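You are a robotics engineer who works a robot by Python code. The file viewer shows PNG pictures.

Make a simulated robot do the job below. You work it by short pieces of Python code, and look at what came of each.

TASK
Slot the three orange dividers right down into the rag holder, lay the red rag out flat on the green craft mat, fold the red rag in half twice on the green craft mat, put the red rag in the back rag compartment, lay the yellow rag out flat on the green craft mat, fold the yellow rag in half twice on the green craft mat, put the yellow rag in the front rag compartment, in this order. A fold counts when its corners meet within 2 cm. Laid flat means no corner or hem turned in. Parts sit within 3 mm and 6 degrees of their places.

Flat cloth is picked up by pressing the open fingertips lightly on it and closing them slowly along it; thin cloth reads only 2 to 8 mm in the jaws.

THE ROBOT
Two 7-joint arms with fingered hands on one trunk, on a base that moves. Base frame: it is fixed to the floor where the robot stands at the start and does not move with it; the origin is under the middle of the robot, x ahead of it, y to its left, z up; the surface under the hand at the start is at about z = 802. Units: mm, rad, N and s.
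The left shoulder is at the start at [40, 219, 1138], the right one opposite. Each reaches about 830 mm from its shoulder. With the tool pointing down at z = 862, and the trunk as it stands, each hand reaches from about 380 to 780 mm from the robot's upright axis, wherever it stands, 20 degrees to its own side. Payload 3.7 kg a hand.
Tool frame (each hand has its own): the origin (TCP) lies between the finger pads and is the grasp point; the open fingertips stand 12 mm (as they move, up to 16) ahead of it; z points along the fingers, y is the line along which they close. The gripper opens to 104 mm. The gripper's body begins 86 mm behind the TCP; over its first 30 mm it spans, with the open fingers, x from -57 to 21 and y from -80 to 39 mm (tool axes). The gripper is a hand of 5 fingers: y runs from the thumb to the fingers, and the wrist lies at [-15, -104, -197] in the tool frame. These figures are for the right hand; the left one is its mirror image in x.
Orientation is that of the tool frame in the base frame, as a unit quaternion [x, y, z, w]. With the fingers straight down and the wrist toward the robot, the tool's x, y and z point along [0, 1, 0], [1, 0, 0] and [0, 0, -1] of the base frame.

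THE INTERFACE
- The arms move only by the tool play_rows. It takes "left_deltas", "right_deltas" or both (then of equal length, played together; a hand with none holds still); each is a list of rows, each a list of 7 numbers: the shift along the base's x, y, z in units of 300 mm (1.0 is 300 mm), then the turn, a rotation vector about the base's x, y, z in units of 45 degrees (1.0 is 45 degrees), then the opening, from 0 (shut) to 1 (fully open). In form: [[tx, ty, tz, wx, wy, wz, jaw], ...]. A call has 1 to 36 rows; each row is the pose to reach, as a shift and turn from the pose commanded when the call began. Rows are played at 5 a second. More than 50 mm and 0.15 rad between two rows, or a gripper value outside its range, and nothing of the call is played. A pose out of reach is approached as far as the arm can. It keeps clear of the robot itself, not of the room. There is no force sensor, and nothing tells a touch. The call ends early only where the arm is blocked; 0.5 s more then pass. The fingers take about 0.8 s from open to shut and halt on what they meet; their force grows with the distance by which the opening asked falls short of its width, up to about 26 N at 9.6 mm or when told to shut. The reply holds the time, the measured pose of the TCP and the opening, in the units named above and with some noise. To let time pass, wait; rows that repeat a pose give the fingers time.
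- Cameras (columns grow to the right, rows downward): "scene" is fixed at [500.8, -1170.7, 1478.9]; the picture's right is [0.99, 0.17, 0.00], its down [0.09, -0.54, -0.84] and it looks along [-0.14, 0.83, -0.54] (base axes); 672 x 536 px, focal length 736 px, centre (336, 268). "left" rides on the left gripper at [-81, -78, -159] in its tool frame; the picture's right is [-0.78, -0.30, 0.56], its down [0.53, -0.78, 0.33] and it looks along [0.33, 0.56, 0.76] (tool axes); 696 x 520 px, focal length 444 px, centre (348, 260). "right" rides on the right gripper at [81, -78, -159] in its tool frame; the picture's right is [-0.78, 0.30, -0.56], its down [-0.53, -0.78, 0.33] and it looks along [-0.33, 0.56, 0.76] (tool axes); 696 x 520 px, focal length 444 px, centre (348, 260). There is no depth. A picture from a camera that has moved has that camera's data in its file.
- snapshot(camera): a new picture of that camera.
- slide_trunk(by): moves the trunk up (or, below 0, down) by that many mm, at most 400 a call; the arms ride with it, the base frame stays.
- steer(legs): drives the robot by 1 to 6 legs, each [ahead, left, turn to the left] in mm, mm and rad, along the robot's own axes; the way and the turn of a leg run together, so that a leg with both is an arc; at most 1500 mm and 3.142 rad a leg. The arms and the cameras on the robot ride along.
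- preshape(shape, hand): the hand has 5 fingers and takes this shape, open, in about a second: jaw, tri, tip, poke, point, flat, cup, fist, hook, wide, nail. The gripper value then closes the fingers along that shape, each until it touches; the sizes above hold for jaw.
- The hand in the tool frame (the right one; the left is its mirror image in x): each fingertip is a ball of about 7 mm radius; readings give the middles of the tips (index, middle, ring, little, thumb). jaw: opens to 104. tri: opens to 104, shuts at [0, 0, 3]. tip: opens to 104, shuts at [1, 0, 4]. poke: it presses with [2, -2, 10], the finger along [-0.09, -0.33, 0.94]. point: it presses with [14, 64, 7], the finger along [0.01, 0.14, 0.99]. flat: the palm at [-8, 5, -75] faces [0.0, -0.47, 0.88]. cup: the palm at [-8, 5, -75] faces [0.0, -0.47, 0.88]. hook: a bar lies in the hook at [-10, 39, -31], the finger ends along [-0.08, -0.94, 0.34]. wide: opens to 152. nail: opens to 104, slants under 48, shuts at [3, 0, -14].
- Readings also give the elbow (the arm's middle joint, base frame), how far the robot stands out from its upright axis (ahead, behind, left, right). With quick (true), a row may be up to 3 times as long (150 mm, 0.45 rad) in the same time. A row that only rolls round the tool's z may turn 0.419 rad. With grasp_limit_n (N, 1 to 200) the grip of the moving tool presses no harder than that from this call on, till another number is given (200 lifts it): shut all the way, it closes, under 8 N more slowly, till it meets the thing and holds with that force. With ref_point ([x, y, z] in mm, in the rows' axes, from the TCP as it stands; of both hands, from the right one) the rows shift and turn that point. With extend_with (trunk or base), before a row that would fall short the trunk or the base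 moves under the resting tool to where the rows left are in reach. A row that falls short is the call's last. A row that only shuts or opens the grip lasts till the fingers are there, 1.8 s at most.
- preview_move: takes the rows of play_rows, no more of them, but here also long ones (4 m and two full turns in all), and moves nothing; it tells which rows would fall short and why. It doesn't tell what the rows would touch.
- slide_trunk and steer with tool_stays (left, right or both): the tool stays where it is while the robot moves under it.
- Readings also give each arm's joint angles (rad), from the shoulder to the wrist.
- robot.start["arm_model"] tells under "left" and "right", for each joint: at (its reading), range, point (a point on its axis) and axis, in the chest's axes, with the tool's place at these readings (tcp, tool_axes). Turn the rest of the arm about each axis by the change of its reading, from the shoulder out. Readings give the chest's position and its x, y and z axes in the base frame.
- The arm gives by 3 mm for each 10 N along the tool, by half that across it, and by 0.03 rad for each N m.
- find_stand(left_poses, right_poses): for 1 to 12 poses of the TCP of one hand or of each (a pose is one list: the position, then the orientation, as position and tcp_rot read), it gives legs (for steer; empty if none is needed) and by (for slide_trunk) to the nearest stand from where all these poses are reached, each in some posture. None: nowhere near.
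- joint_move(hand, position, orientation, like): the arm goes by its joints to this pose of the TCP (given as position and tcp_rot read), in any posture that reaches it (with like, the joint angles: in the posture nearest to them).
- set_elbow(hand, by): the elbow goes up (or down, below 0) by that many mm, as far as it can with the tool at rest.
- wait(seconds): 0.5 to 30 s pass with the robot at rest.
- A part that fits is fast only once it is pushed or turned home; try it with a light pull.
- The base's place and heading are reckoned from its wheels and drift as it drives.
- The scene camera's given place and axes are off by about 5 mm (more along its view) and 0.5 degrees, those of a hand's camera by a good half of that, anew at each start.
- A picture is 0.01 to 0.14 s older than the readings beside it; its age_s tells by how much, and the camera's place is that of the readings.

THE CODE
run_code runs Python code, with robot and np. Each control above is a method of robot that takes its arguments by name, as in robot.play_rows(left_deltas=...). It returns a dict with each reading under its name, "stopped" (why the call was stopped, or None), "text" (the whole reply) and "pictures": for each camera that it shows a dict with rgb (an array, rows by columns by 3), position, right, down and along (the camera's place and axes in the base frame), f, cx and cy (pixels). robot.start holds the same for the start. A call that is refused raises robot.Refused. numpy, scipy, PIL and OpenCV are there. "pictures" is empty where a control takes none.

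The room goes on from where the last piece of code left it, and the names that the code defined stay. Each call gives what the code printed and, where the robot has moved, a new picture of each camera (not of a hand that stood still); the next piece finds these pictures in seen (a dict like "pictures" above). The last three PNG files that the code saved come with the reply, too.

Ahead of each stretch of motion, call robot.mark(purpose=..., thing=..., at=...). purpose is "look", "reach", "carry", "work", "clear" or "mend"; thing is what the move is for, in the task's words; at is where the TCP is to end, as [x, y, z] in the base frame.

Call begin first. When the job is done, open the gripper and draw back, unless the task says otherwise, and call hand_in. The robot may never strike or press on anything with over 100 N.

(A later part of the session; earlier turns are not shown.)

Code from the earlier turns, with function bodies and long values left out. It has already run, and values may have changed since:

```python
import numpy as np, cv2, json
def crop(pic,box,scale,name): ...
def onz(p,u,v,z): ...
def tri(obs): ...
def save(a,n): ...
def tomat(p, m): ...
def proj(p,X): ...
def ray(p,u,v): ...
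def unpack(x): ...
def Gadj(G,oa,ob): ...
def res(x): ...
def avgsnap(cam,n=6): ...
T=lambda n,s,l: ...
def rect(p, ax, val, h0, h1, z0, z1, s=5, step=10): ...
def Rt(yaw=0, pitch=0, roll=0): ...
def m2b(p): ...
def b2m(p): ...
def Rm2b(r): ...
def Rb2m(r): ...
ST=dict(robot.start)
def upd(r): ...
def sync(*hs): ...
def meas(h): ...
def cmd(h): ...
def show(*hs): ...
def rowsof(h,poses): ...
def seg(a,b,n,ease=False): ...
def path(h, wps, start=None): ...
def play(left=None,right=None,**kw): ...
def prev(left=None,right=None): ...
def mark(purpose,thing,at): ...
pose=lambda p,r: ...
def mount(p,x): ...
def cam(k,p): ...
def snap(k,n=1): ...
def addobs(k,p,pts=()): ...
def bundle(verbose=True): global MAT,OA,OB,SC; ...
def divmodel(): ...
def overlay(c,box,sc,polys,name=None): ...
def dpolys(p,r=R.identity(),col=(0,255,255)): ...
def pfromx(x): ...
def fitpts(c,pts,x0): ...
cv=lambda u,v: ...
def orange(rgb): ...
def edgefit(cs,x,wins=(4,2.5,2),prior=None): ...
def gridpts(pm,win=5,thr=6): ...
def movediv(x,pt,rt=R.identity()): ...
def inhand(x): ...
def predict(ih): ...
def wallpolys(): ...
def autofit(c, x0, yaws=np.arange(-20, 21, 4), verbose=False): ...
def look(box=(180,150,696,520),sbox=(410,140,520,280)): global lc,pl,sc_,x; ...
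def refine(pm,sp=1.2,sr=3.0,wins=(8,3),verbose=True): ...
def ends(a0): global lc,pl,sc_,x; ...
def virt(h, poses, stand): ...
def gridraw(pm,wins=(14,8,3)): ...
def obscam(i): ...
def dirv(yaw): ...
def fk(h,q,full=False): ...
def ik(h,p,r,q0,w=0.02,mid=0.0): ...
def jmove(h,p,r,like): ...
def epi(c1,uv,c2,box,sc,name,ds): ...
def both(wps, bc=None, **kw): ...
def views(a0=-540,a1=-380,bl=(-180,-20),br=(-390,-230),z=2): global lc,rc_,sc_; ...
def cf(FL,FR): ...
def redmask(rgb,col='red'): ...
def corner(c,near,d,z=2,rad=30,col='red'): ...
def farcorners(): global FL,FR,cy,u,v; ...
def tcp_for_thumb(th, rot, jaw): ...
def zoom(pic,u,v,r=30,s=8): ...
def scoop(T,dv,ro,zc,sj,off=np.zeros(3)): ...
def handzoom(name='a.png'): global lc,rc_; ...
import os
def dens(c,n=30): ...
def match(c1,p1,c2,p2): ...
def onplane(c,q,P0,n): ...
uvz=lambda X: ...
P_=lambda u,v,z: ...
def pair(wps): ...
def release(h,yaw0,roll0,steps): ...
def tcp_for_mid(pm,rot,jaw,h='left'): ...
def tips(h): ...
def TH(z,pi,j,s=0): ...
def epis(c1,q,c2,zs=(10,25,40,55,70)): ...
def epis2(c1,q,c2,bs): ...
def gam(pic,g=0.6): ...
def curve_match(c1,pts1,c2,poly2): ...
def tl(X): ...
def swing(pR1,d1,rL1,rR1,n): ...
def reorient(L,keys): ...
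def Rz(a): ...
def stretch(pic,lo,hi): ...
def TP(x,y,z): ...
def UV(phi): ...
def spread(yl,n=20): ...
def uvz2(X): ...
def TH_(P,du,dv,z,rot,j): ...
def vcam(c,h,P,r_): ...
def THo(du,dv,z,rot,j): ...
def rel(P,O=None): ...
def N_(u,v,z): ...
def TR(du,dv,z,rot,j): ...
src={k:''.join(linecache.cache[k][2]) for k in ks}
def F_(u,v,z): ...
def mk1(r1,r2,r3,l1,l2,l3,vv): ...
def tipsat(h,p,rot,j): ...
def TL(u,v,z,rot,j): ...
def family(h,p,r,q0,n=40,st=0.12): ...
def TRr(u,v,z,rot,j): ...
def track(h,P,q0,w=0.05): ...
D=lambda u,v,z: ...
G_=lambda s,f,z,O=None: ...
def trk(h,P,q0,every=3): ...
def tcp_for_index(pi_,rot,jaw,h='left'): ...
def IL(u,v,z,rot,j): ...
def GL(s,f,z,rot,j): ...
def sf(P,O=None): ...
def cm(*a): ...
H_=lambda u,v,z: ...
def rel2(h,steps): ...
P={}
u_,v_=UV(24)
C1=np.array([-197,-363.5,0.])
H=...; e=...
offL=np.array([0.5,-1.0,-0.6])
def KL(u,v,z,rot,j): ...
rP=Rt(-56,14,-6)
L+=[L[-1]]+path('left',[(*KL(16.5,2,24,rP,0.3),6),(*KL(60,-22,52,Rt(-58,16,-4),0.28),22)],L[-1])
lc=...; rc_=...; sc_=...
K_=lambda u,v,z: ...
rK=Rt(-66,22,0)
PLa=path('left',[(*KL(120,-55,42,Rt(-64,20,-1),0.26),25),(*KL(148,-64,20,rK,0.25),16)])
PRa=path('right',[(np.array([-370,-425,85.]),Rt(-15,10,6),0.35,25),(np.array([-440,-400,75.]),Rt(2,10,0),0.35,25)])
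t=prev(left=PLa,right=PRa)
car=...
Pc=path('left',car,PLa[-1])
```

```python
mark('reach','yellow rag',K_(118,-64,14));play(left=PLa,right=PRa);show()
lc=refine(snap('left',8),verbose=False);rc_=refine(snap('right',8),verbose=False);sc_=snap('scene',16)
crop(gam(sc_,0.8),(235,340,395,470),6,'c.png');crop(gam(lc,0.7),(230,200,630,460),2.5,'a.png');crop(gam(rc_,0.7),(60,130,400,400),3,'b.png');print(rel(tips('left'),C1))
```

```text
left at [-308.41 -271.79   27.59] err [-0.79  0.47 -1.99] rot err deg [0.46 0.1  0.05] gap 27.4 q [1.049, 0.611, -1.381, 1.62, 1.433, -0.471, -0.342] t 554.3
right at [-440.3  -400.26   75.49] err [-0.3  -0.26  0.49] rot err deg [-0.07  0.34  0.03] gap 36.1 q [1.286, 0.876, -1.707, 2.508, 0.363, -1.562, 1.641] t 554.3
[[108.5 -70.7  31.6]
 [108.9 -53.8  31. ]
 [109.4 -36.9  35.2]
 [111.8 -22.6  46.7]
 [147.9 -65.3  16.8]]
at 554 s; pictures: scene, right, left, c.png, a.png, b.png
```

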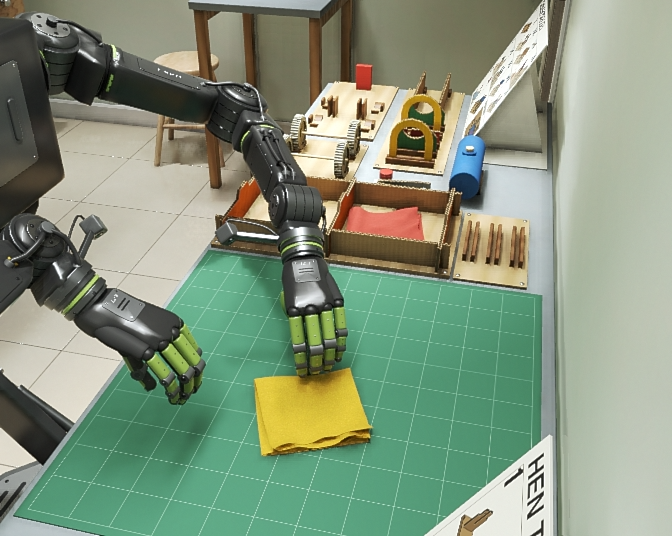

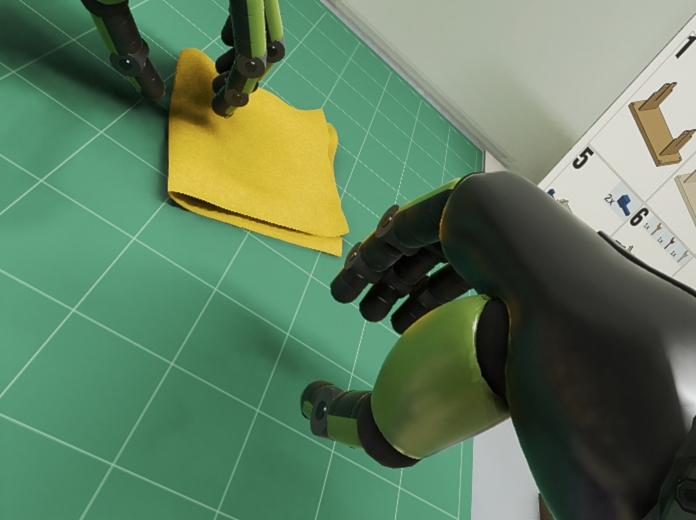

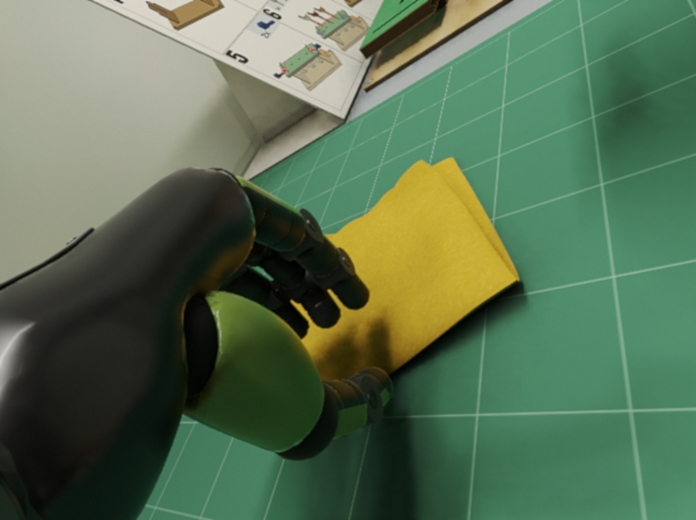

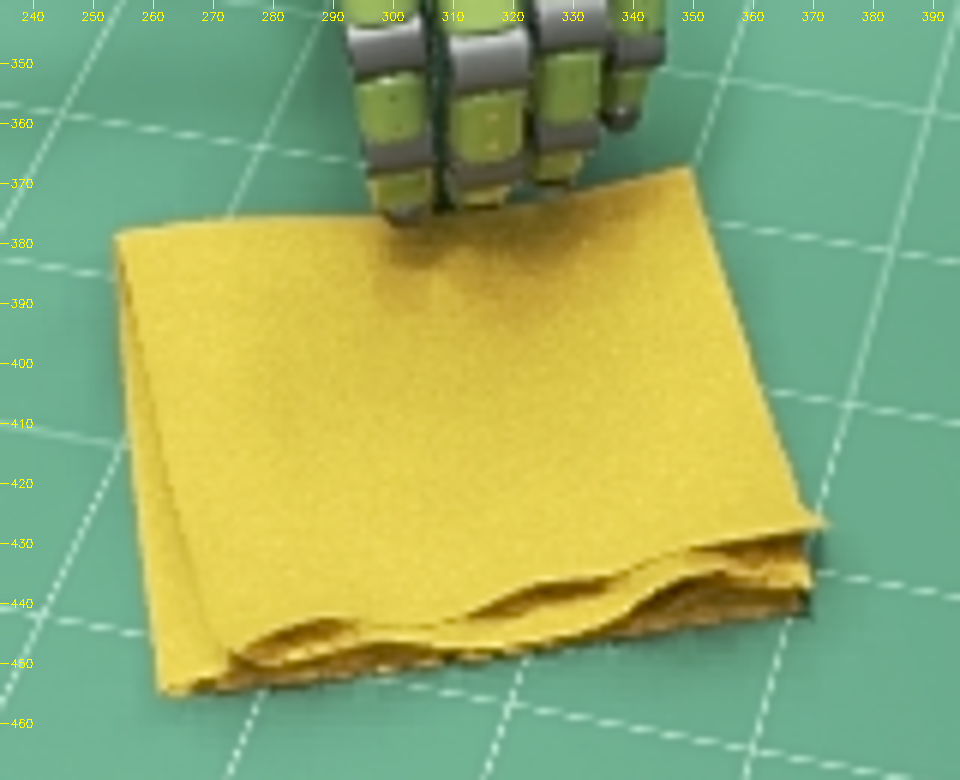

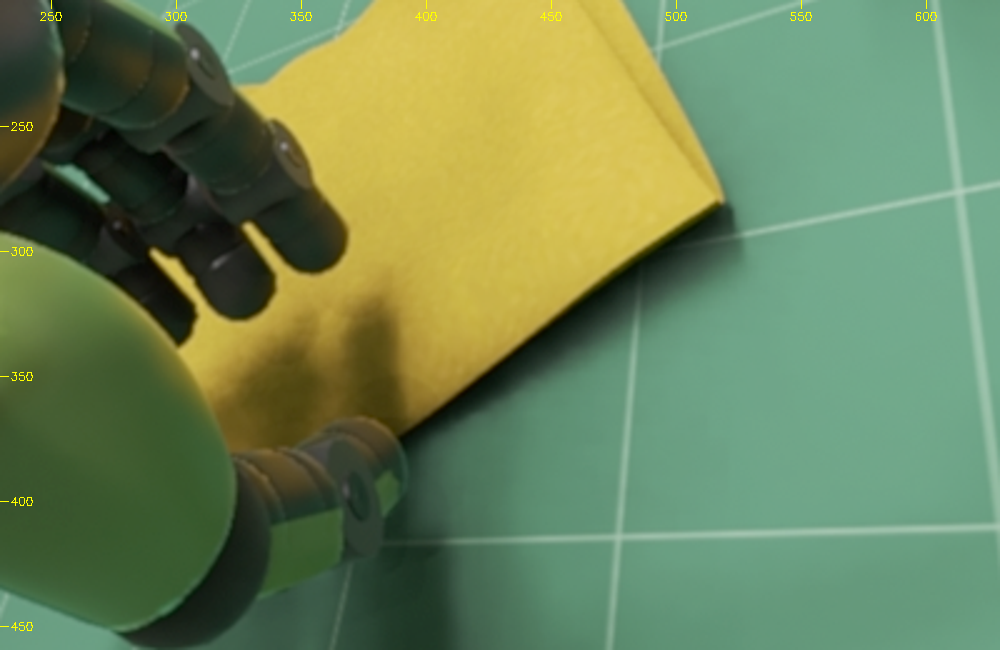

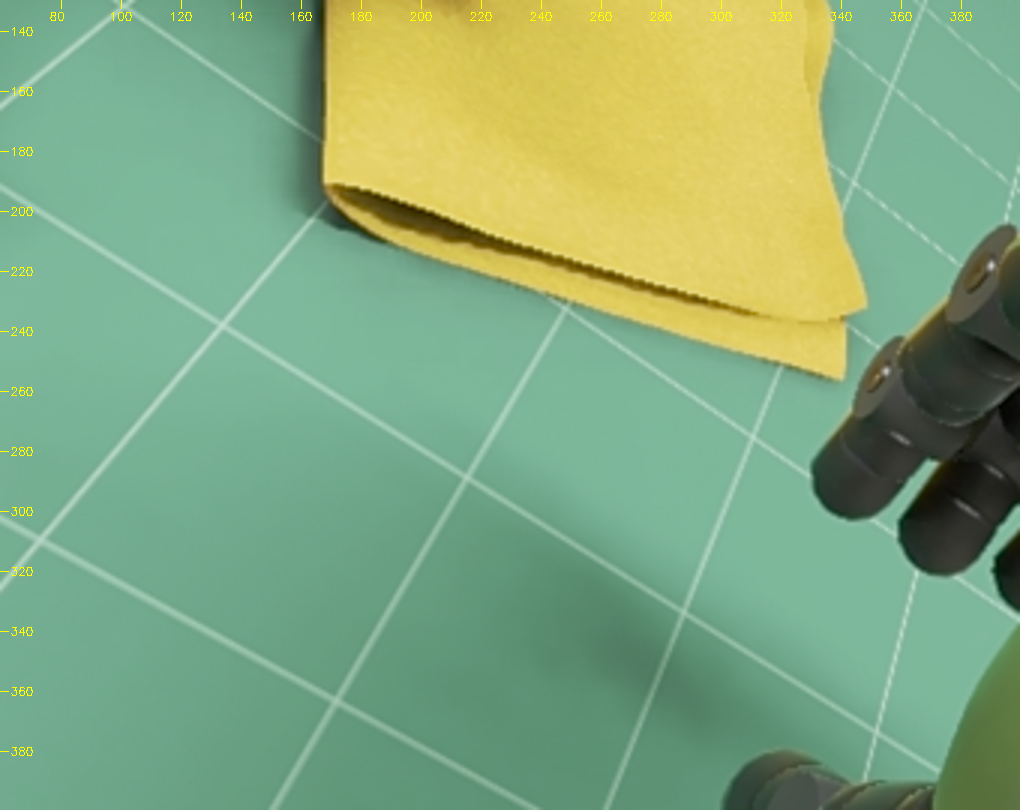

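```python
X=tri([(lc,519,280),(rc_,168,191),(sc_,253.7,378.5)]);print('near end',rel(X[0],C1),X[1])
H,e=cm(lc,[(392,374),(410,360),(430,344),(460,320),(490,298)],sc_,[(254,378.3),(262,377),(275,375.7),(290,375.3),(305,375),(320,374),(335,371),(349,367.5)]);print('lc-sc',rel(H,C1),e)
H,e=cm(lc,[(392,374),(410,360),(430,344),(460,320),(490,298)],rc_,[(168,191),(168,160),(168,125),(170,100),(174,75),(180,52)]);print('lc-rc',rel(H,C1),e)
crop(gam(rc_,0.6),(110,10,290,220),5,'b.png')
print(src['code121'][:1500]);print(src['code122'][:900]);print(src['code123'][:900]);print(src['code124'][:600])
```

```text
near end [ 128.8 -130.5   11.3] [0.6, 0.5, 0.3]
lc-sc [[ 133.2  -63.5    3.7]
 [ 132.7  -74.3    5.4]
 [ 132.2  -86.3    7.4]
 [ 131.3 -102.9   10.1]
 [ 130.1 -117.7   11.3]] ['0.2', '0.2', '0.2', '0.2', '0.0']
lc-rc [[ 131.1  -62.1    1.3]
 [ 131.   -73.6    3.5]
 [ 130.4  -85.4    5.4]
 [ 130.1 -102.4    8.8]
 [ 129.1 -117.6   10.1]] ['0.0', '0.0', '0.2', '0.0', '0.2']
E=np.array([-333,-257,0.]); yl=70; n=dirv(73); rl=Rt(yl,22,0)
PR=path('right',[(np.array([-220,-230,120]),Rt(55,8,6),0.4,40),(np.array([-195,-430,160]),Rt(12,8,0),0.4,40)])
PL=[(cmd('left')[0]+[-4,-3,5],cmd('left')[1],0.35),(cmd('left')[0]+[-8,-10,10],cmd('left')[1],0.35)]
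PL+=seg(PL[-1],(tcp_for_thumb(E-22*n+[0,0,42],rl,0.35),rl,0.35),8,True)
k=max(len(PL),len(PR));t=prev(left=PL+[PL[-1]]*(k-len(PL)),right=PR+[PR[-1]]*(k-len(PR)));print(len(PL),len(PR),t[:200])
if t.startswith('every'):
    mark('reach','red rag',PL[-1][0]); play(left=PL,right=PR); show()
    lc0,rc0,sc0=lc,rc_,sc_
    lc=refine(snap('left',4),verbose=False);rc_=refine(snap('right',4),verbose=False);sc_=snap('scene',4)
crop(lc,(380,270,570,430),5,'a.png')
print(tri([(lc,545,315),(sc0,329.6,381)]))
for z in (10,14,18,22): print(z,onz(lc,545,315,z),onz(lc,402,401,z),onz(sc0,247.5,347.5,z),onz(sc0,329.6,381,z),onz(sc0,288,364,z))
E=np.array([-332.5,-260.5,0.]); n=dirv(73); rl=Rt(72,14,0); off=np.array([2,-1,0.2])
S=[(tcp_for_thumb(E+s*n+[0,0,z],rl,j)+off,rl,j) for s,z,j in ((-17,18,0.35),(-15,8,0.33),(-9,8,0.29),(-4,8,0.24),(1,8,0.18),(5,8.3,0.13),(9,9,0.08),(12,9.5,0.03),(13,10,0),(13,10.5,0),(13,11,0))]
PL=seg((*cmd('left'),0.35),S[0],2)+S[1:]
t=prev(left=PL);print(t[:100])
mark('reach','red rag',PL[-1][0]); play(left=PL,grasp_limit_n=9); show('left'); print(ST['left_fingertips'])
lc=snap('left',4); crop(lc,(300,200,600,420),3.5,'a.png')
lc=refine(snap('left',8),verbose=False); sc_=snap('scene',8)
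A=np.hstack([zoom(lc,425,155,30,10),zoom(lc,490,275,37,600/74)[:600,:600]]);B=np.hstack([zoom(lc,340,335,50,6),zoom(lc,265,435,30,10)])
os.remove('t.png');save(np.vstack([A,B]),'a.png')
crop(sc_,(240,320,380,400),8,'b.png')
print(onz(lc,414,139,8),onz(lc,430,137,3))
at 554 s; pictures: b.png
```

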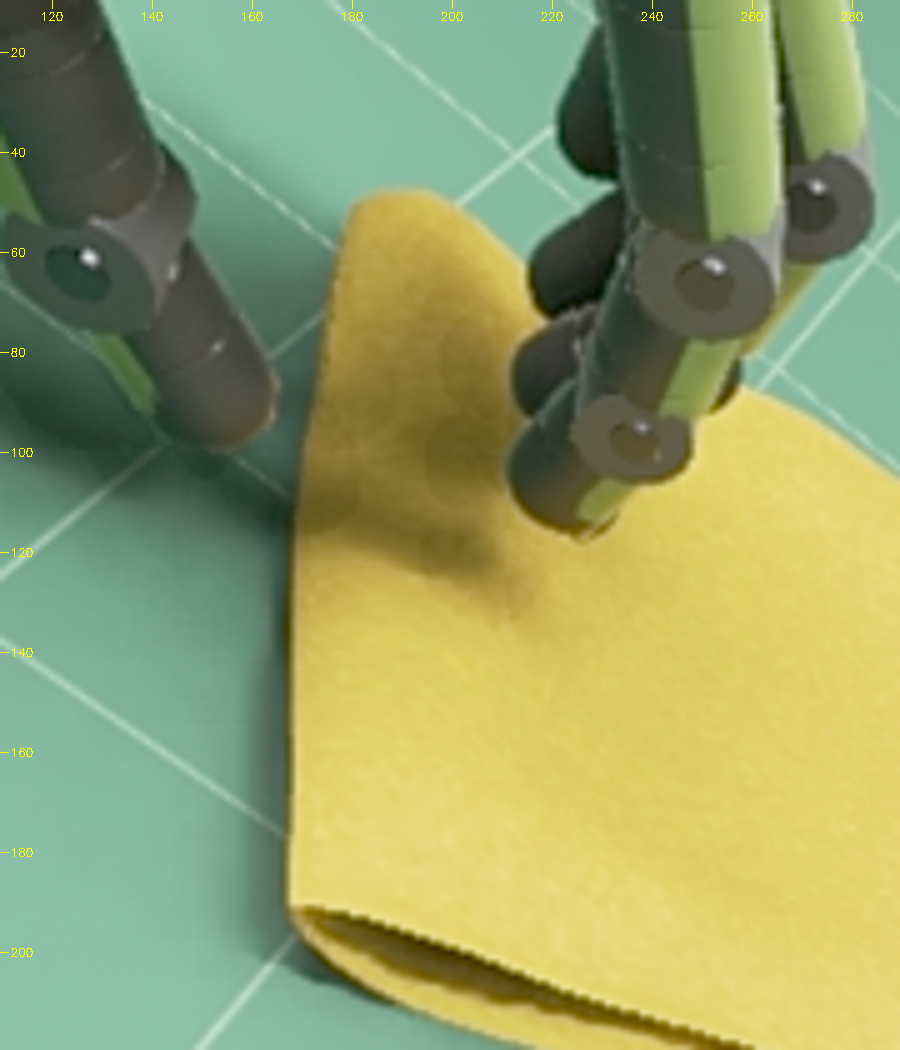

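```python
offL=np.array([0.8,-0.5,1.6])
def KI(u,v,z,rot,j): return (tcp_for_index(K_(u,v,z),rot,j)+offL,rot,j)
rQ=Rt(-66,11,0)
L=path('left',[(*KI(102.5,-71.5,23,Rt(-66,14,0),0.24),6),(*KI(102,-71.5,17,rQ,0.24),4)])
play(left=L);show('left');print(rel(tips('left'),C1))
rc_=refine(snap('right',6),verbose=False);crop(gam(rc_,0.6),(110,30,290,180),5,'b.png')
```

```text
left at [-305.64 -278.1    19.49] err [-0.05  1.25  0.98] rot err deg [ 0.09  0.31 -0.02] gap 25.5 q [1.14, 0.518, -1.431, 1.559, 1.34, -0.658, -0.187] t 555.7
[[102.7 -70.1  19.4]
 [103.  -53.8  18.9]
 [103.2 -37.7  23.3]
 [101.5 -22.5  34.8]
 [142.7 -65.3  12.4]]
at 556 s; pictures: scene, left, b.png
```

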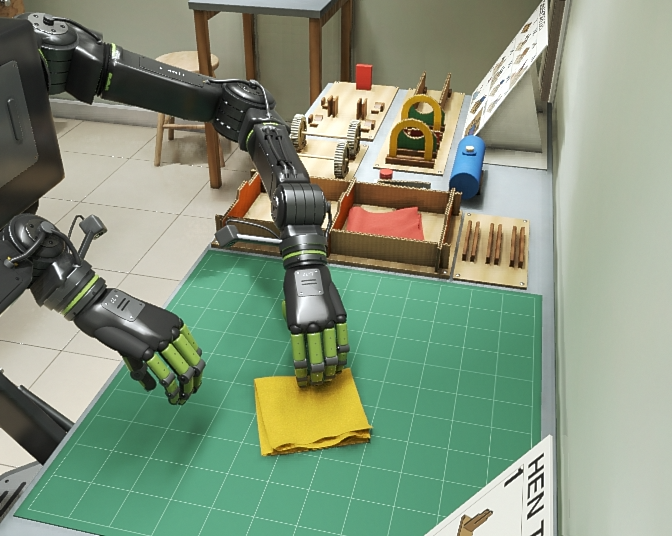

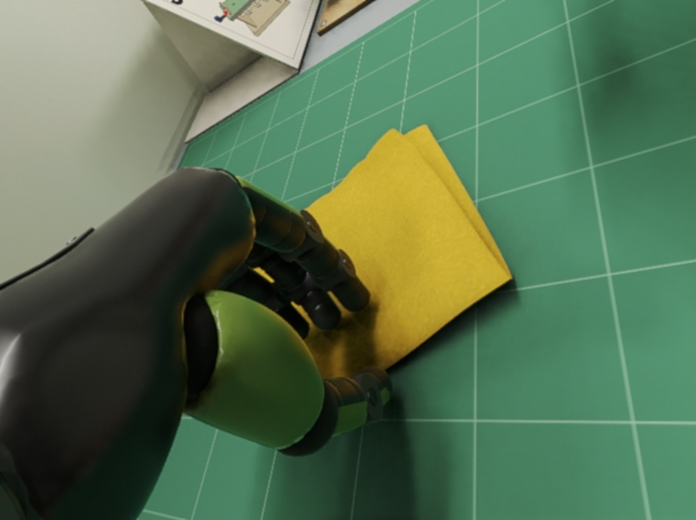

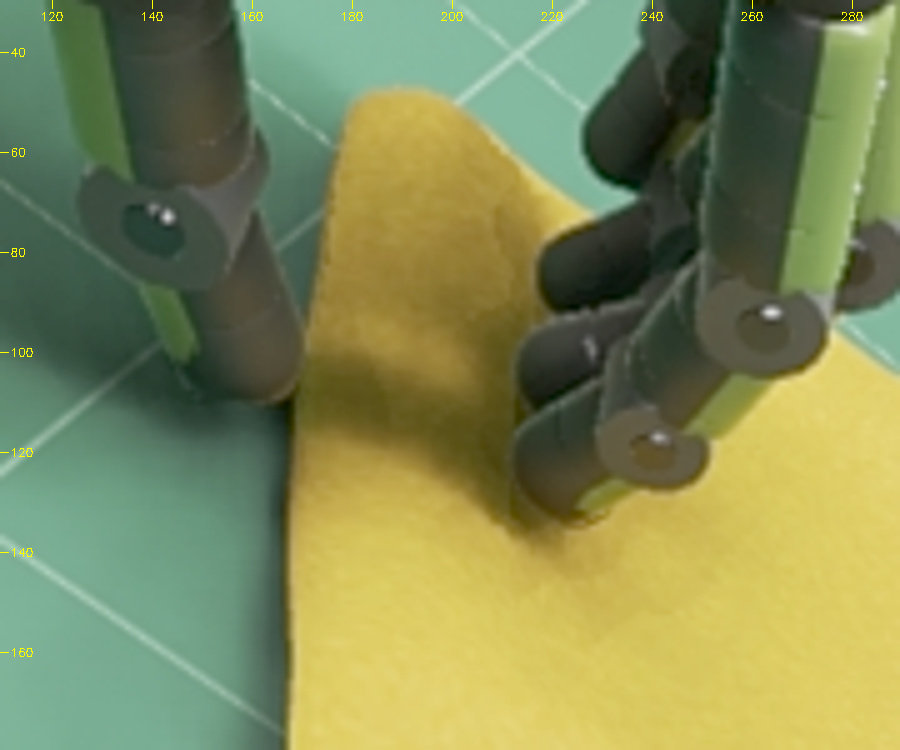

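```python
offL=np.array([0.4,-1.2,-0.6])
L=[KI(102,-71.5,15.5,Rt(-66,10.5,0),0.24),KI(102,-71.5,14.2,Rt(-66,10.5,0),0.24)]
L+=[KI(102,-71.5,14.2,Rt(-66,p,0),j) for p,j in ((11.5,.205),(13,.17),(15,.135),(17.5,.10),(20,.065))]
L+=[KI(102.5,-71.5,15,Rt(-66,21,0),0.03)]
L+=[(L[-1][0]+[0,0,1],L[-1][1],0)]*2
t=prev(left=L);print(len(L),t[:60])
if t.startswith('every'):
    play(left=L,grasp_limit_n=9);show('left');print(rel(tips('left'),C1),ST['left_fingertips'])
    lc=refine(snap('left',8),verbose=False);rc_=refine(snap('right',8),verbose=False);sc_=snap('scene',16)
    crop(gam(sc_,0.8),(235,340,395,470),6,'c.png');crop(gam(lc,0.6),(280,230,530,400),4,'a.png');crop(gam(rc_,0.6),(130,30,370,270),4,'b.png')
```

```text
10 every row is in reach
left fingertips at the last pose, as n
left at [-303.2  -286.74   15.59] err [-1.28  2.45 -0.19] rot err deg [0.02 0.18 0.1 ] gap 2.0 q [1.04, 0.552, -1.386, 1.564, 1.398, -0.475, -0.323] t 558.2
[[103.8 -72.4  13.9]
 [104.8 -54.6  14.5]
 [110.  -38.7  16.8]
 [113.8 -22.2  28.1]
 [118.9 -66.    9.6]] [[-6.6, 8.2, 5.0], [11.2, 7.6, 4.0], [27.1, 3.5, 0.0], [43.5, 4.1, -11.9], [-0.2, -7.4, 3.6]]
at 558 s; pictures: scene, left, c.png, a.png, b.png
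```

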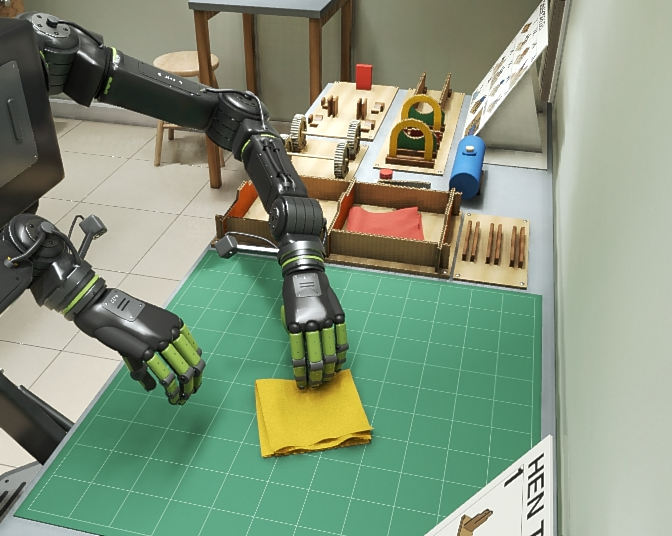

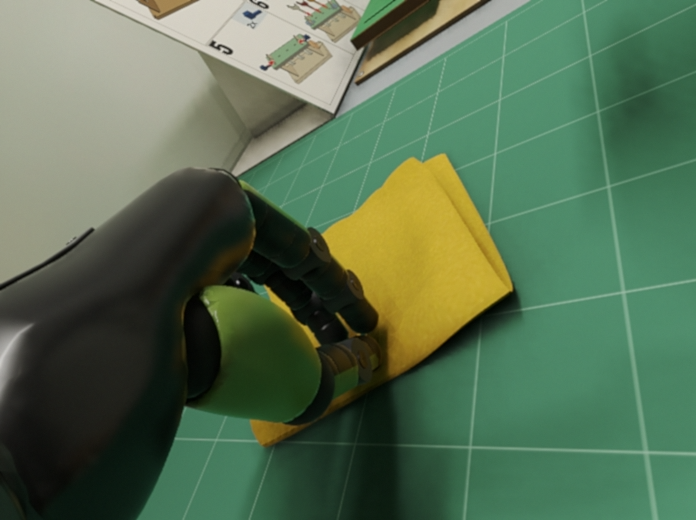

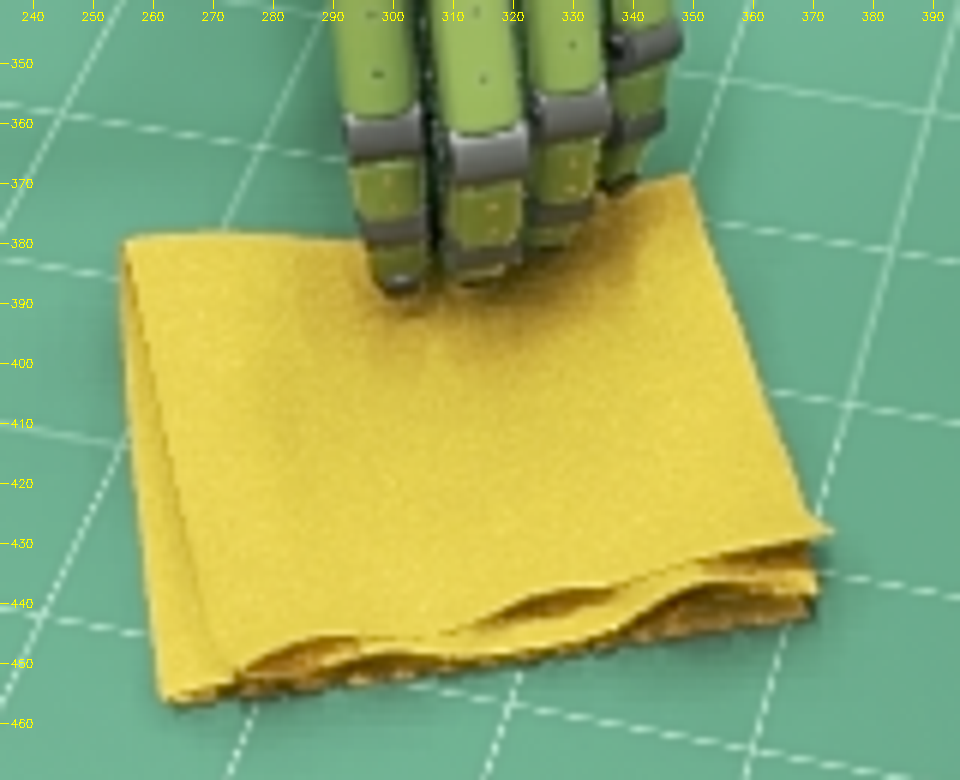

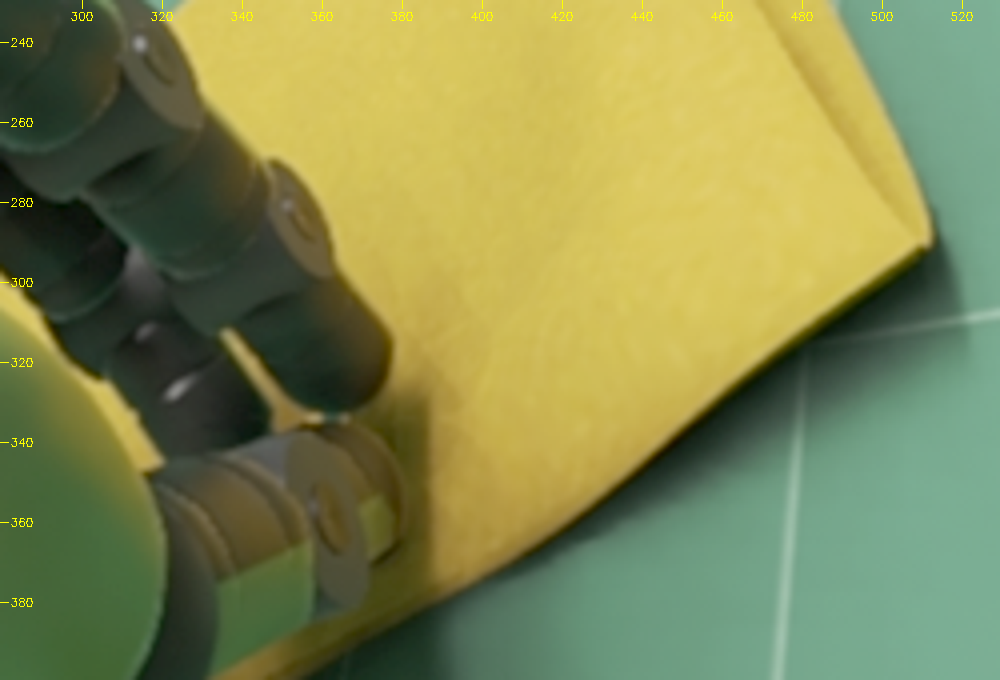

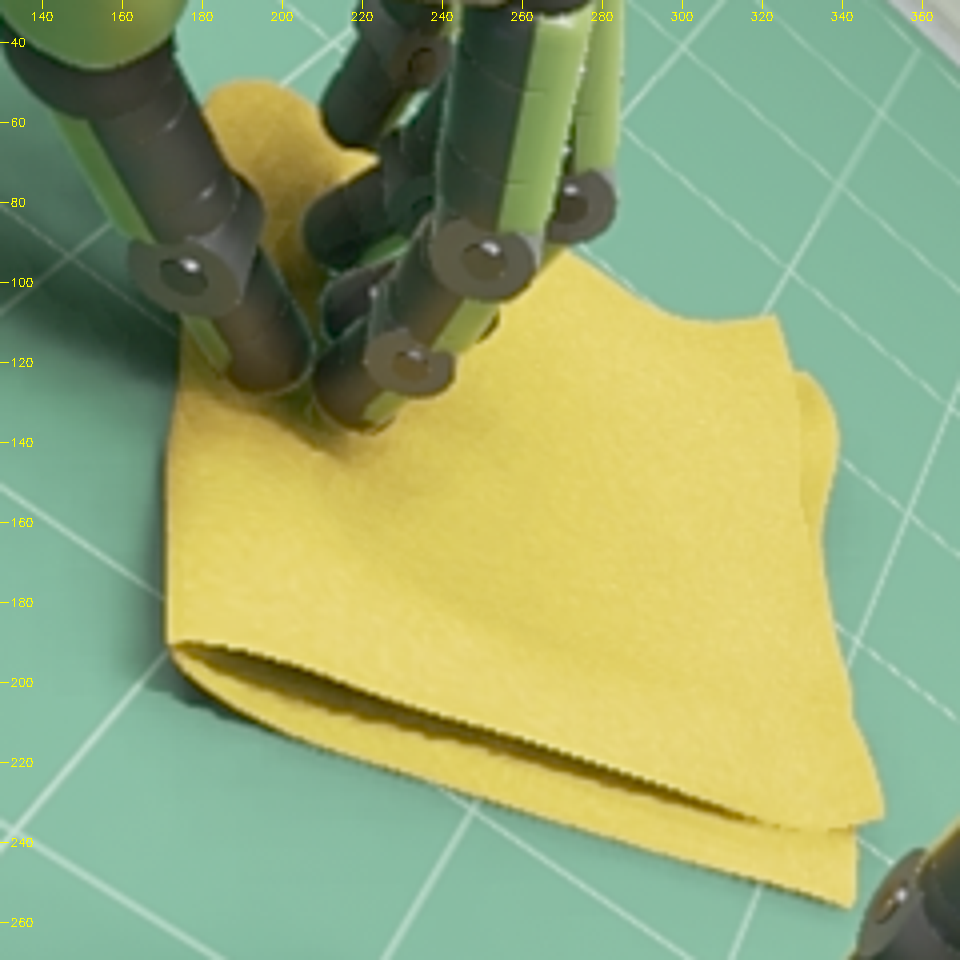

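```python
print('edge',rel([onz(lc,*q,2) for q in ((350,397),(390,379),(420,361))],C1))
offL=np.array([1.0,-1.8,-0.4])
L=[KI(102,-72,z,Rt(-66,p,0),j) for z,p,j in ((17,14,0.02),(18,7,0.09),(18,2,0.17),(17,1,0.24),(14,4,0.26),(11.5,6,0.26),(10.2,6,0.26))]
t=prev(left=L);print(len(L),t[:60])
if t.startswith('every'):
    mark('mend','yellow rag',L[-1][0]);play(left=L);show('left');print(rel(tips('left'),C1),ST['left_fingertips'])
    lc=refine(snap('left',8),verbose=False);rc_=refine(snap('right',8),verbose=False)
    crop(gam(lc,0.6),(280,250,530,440),4,'a.png');crop(gam(rc_,0.6),(120,30,290,220),5,'b.png')
```

```text
edge [[125.6 -48.7   2. ]
 [127.4 -69.6   2. ]
 [126.7 -84.6   2. ]]
7 every row is in reach
left fingertips at the last pose, as n
left at [-308.49 -280.21   14.79] err [-2.25 -0.25  3.46] rot err deg [0.39 0.11 0.17] gap 27.6 q [1.166, 0.469, -1.445, 1.527, 1.299, -0.754, -0.129] t 560.0
[[101.  -73.9  12.9]
 [100.9 -56.5  11.8]
 [100.5 -41.   17. ]
 [100.6 -25.8  29.7]
 [143.  -67.8  10.5]] [[-6.0, 20.1, 3.9], [11.4, 20.2, 5.0], [26.9, 21.2, -0.1], [42.1, 22.3, -12.7], [0.2, -21.9, 2.2]]
at 560 s; pictures: scene, left, a.png, b.png
```

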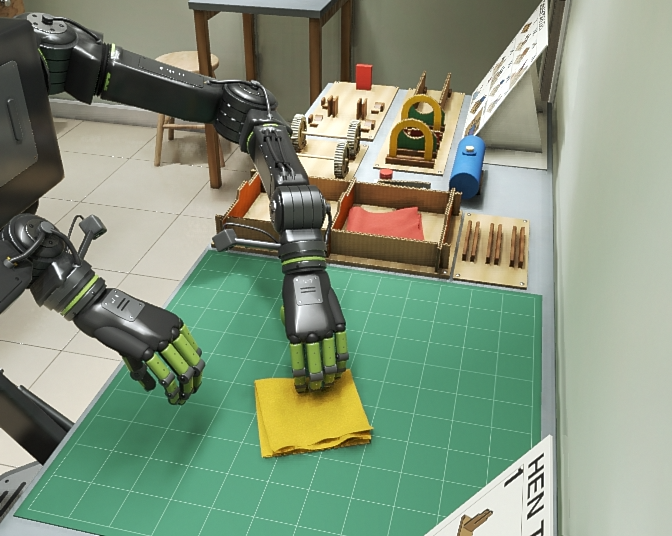

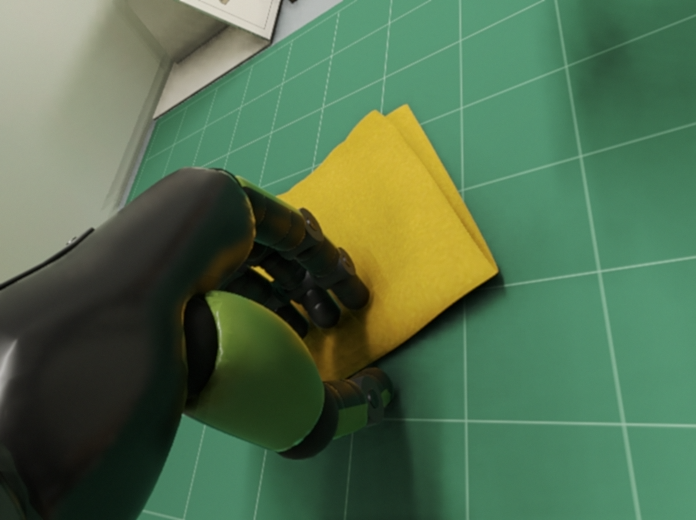

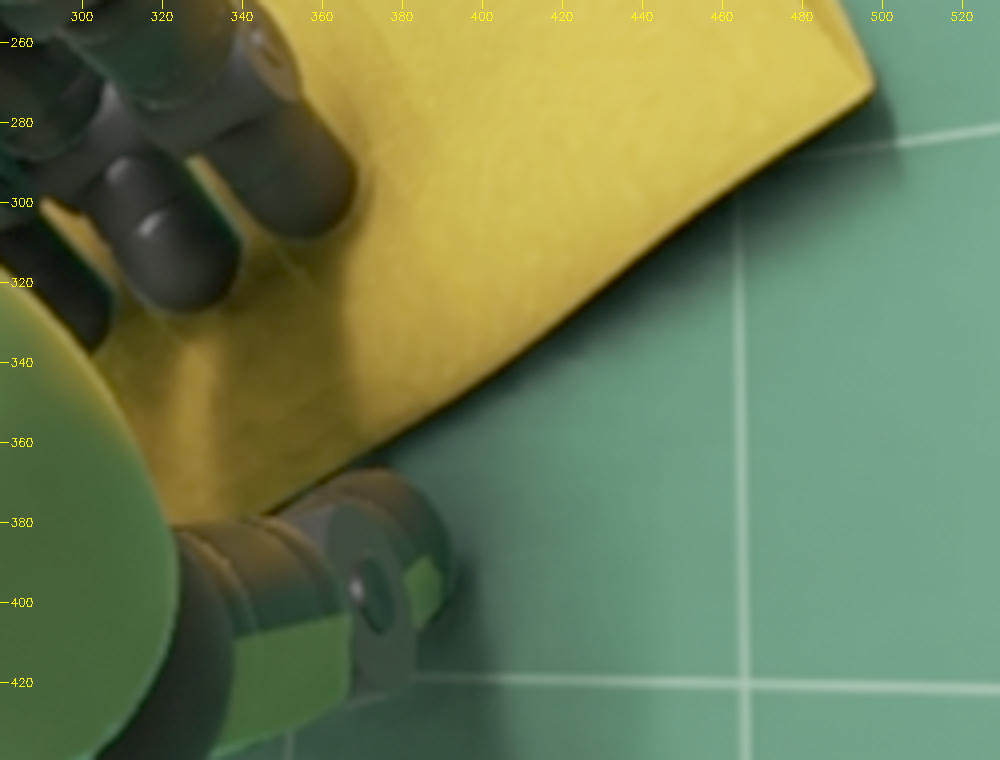

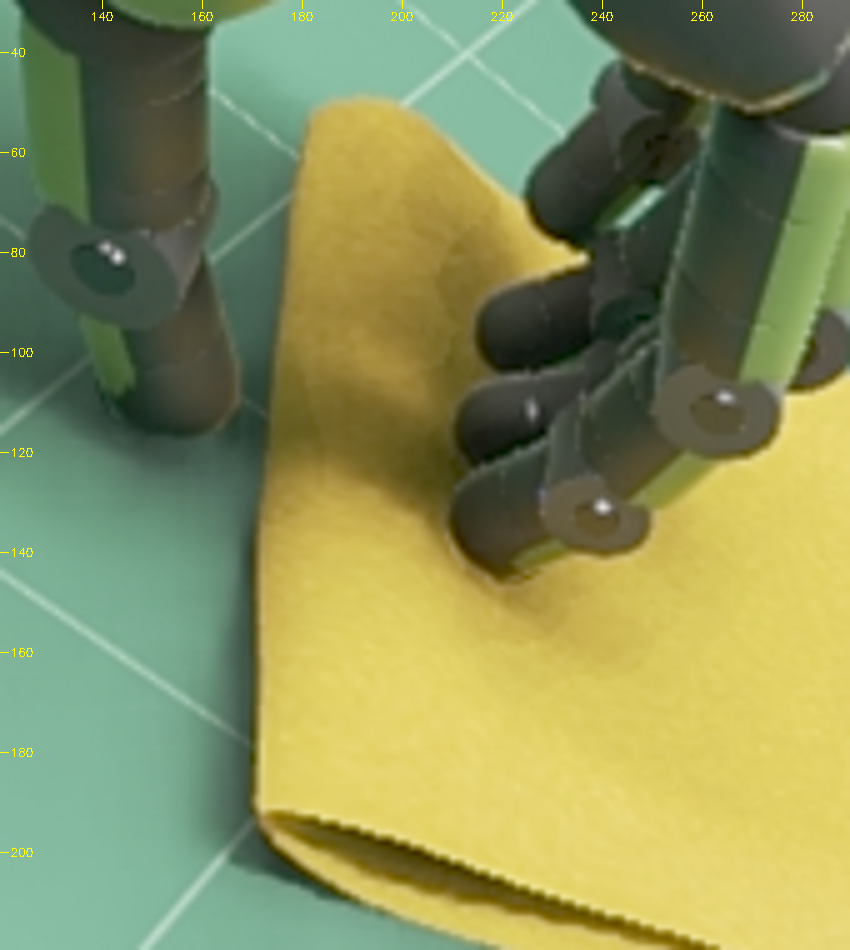

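```python
offL=np.array([1.2,-1.2,-0.4])
L=[KI(101.5,-72,11.6,Rt(-66,p,0),j) for p,j in ((9.5,.26),(11,.235),(12,.205),(13.3,.175),(14.8,.145))]
play(left=L);show('left');print(rel(tips('left'),C1),ST['left_fingertips'])
lc=refine(snap('left',8),verbose=False);rc_=refine(snap('right',8),verbose=False)
crop(gam(lc,0.6),(280,250,530,440),4,'a.png');crop(gam(rc_,0.6),(120,30,290,220),5,'b.png')
```

```text
left at [-304.66 -284.54   10.49] err [-1.18  0.57 -0.57] rot err deg [0.28 0.23 0.19] gap 18.6 q [1.11, 0.524, -1.433, 1.553, 1.342, -0.579, -0.215] t 561.5
[[104.4 -72.2  11. ]
 [100.3 -55.4  11.3]
 [104.9 -39.1  12.9]
 [105.4 -23.8  25.4]
 [122.  -67.2   8.5]] [[-6.0, 11.3, 2.4], [10.8, 15.4, 3.1], [27.1, 11.4, 0.4], [42.4, 14.1, -11.8], [-0.9, -6.4, 0.4]]
at 562 s; pictures: scene, left, a.png, b.png
```

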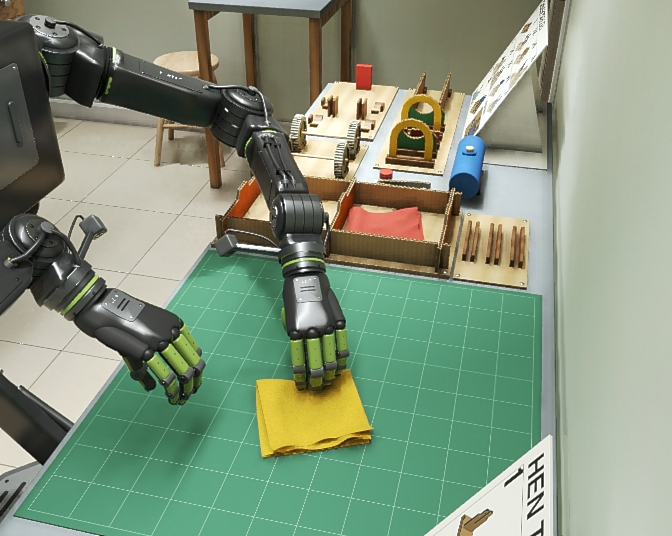

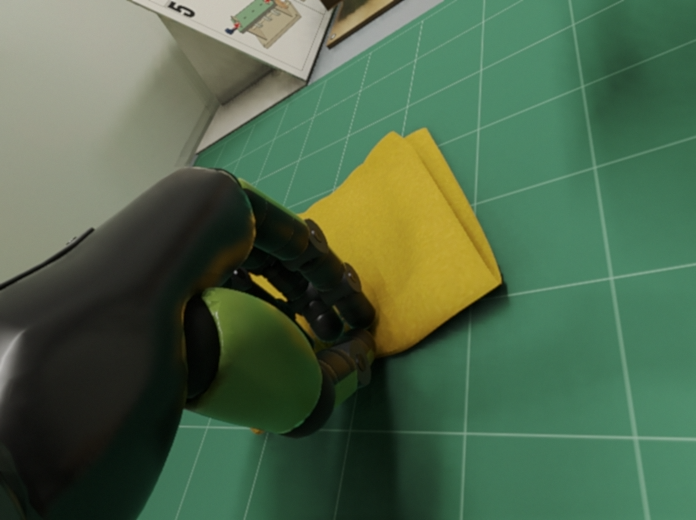

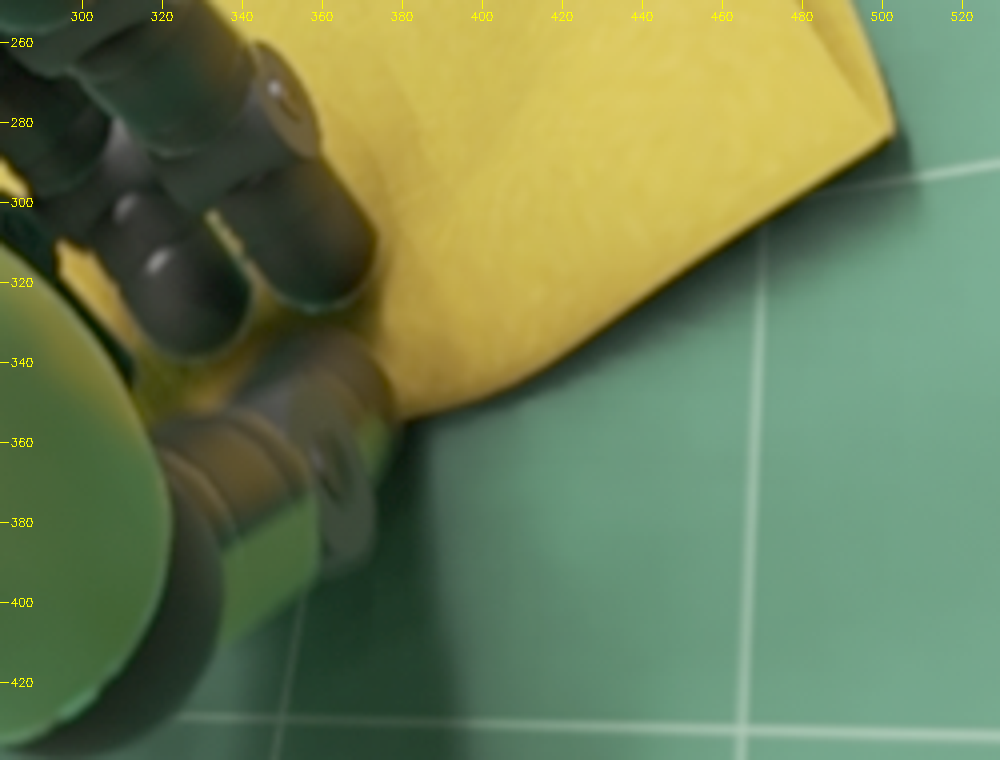

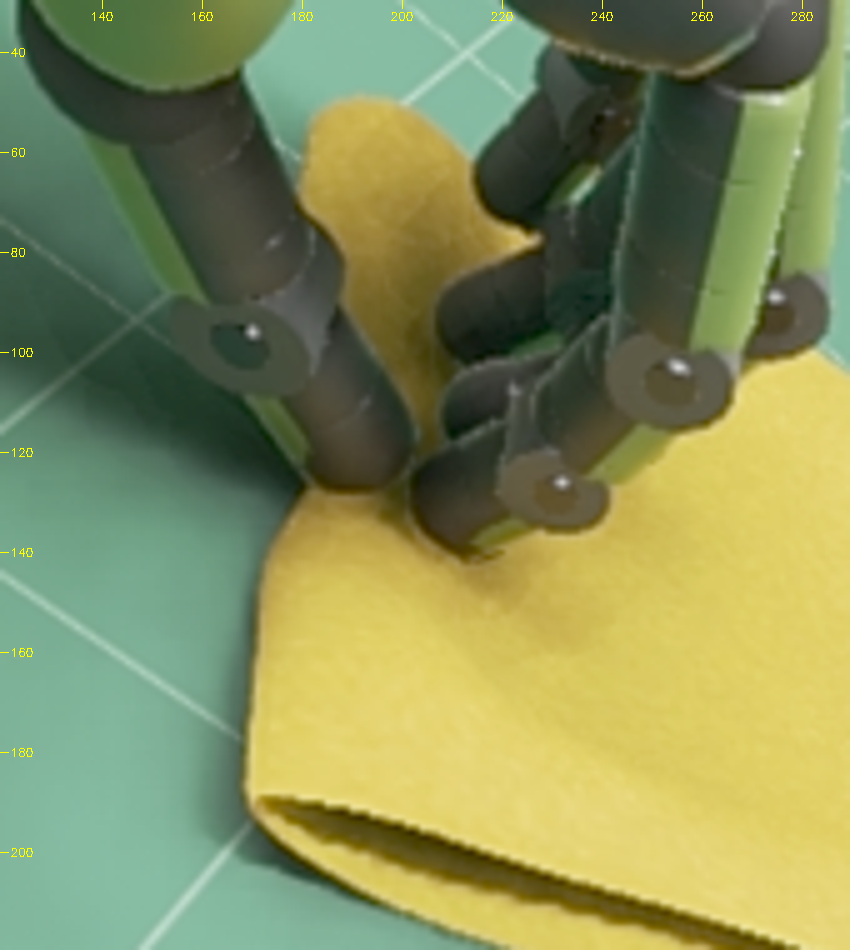

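```python
lc=refine(snap('left',6),verbose=False);rc_=refine(snap('right',6),verbose=False);sc_=snap('scene',10)
show('left');print(rel(tips('left'),C1),ST['left_fingertips'])
A=np.hstack([zoom(gam(lc,0.5),360,340,45,8),zoom(gam(rc_,0.5),200,125,36,10)]);os.remove('t.png');save(A,'a.png');crop(gam(sc_,0.8),(235,340,395,470),6,'c.png')
print('edge',rel([onz(lc,*q,2) for q in ((380,355),(400,351),(420,340))],C1))
```

```text
left at [-304.66 -284.54   10.49] err [-1.18  0.57 -0.57] rot err deg [0.28 0.23 0.19] gap 18.6 q [1.11, 0.524, -1.433, 1.553, 1.342, -0.579, -0.215] t 561.5
[[104.4 -72.2  11. ]
 [100.3 -55.4  11.3]
 [104.9 -39.1  12.9]
 [105.4 -23.8  25.4]
 [122.  -67.2   8.5]] [[-6.0, 11.3, 2.4], [10.8, 15.4, 3.1], [27.1, 11.4, 0.4], [42.4, 14.1, -11.8], [-0.9, -6.4, 0.4]]
edge [[122.4 -70.    2. ]
 [125.6 -79.4   2. ]
 [125.7 -89.2   2. ]]
at 562 s; pictures: a.png, c.png
```

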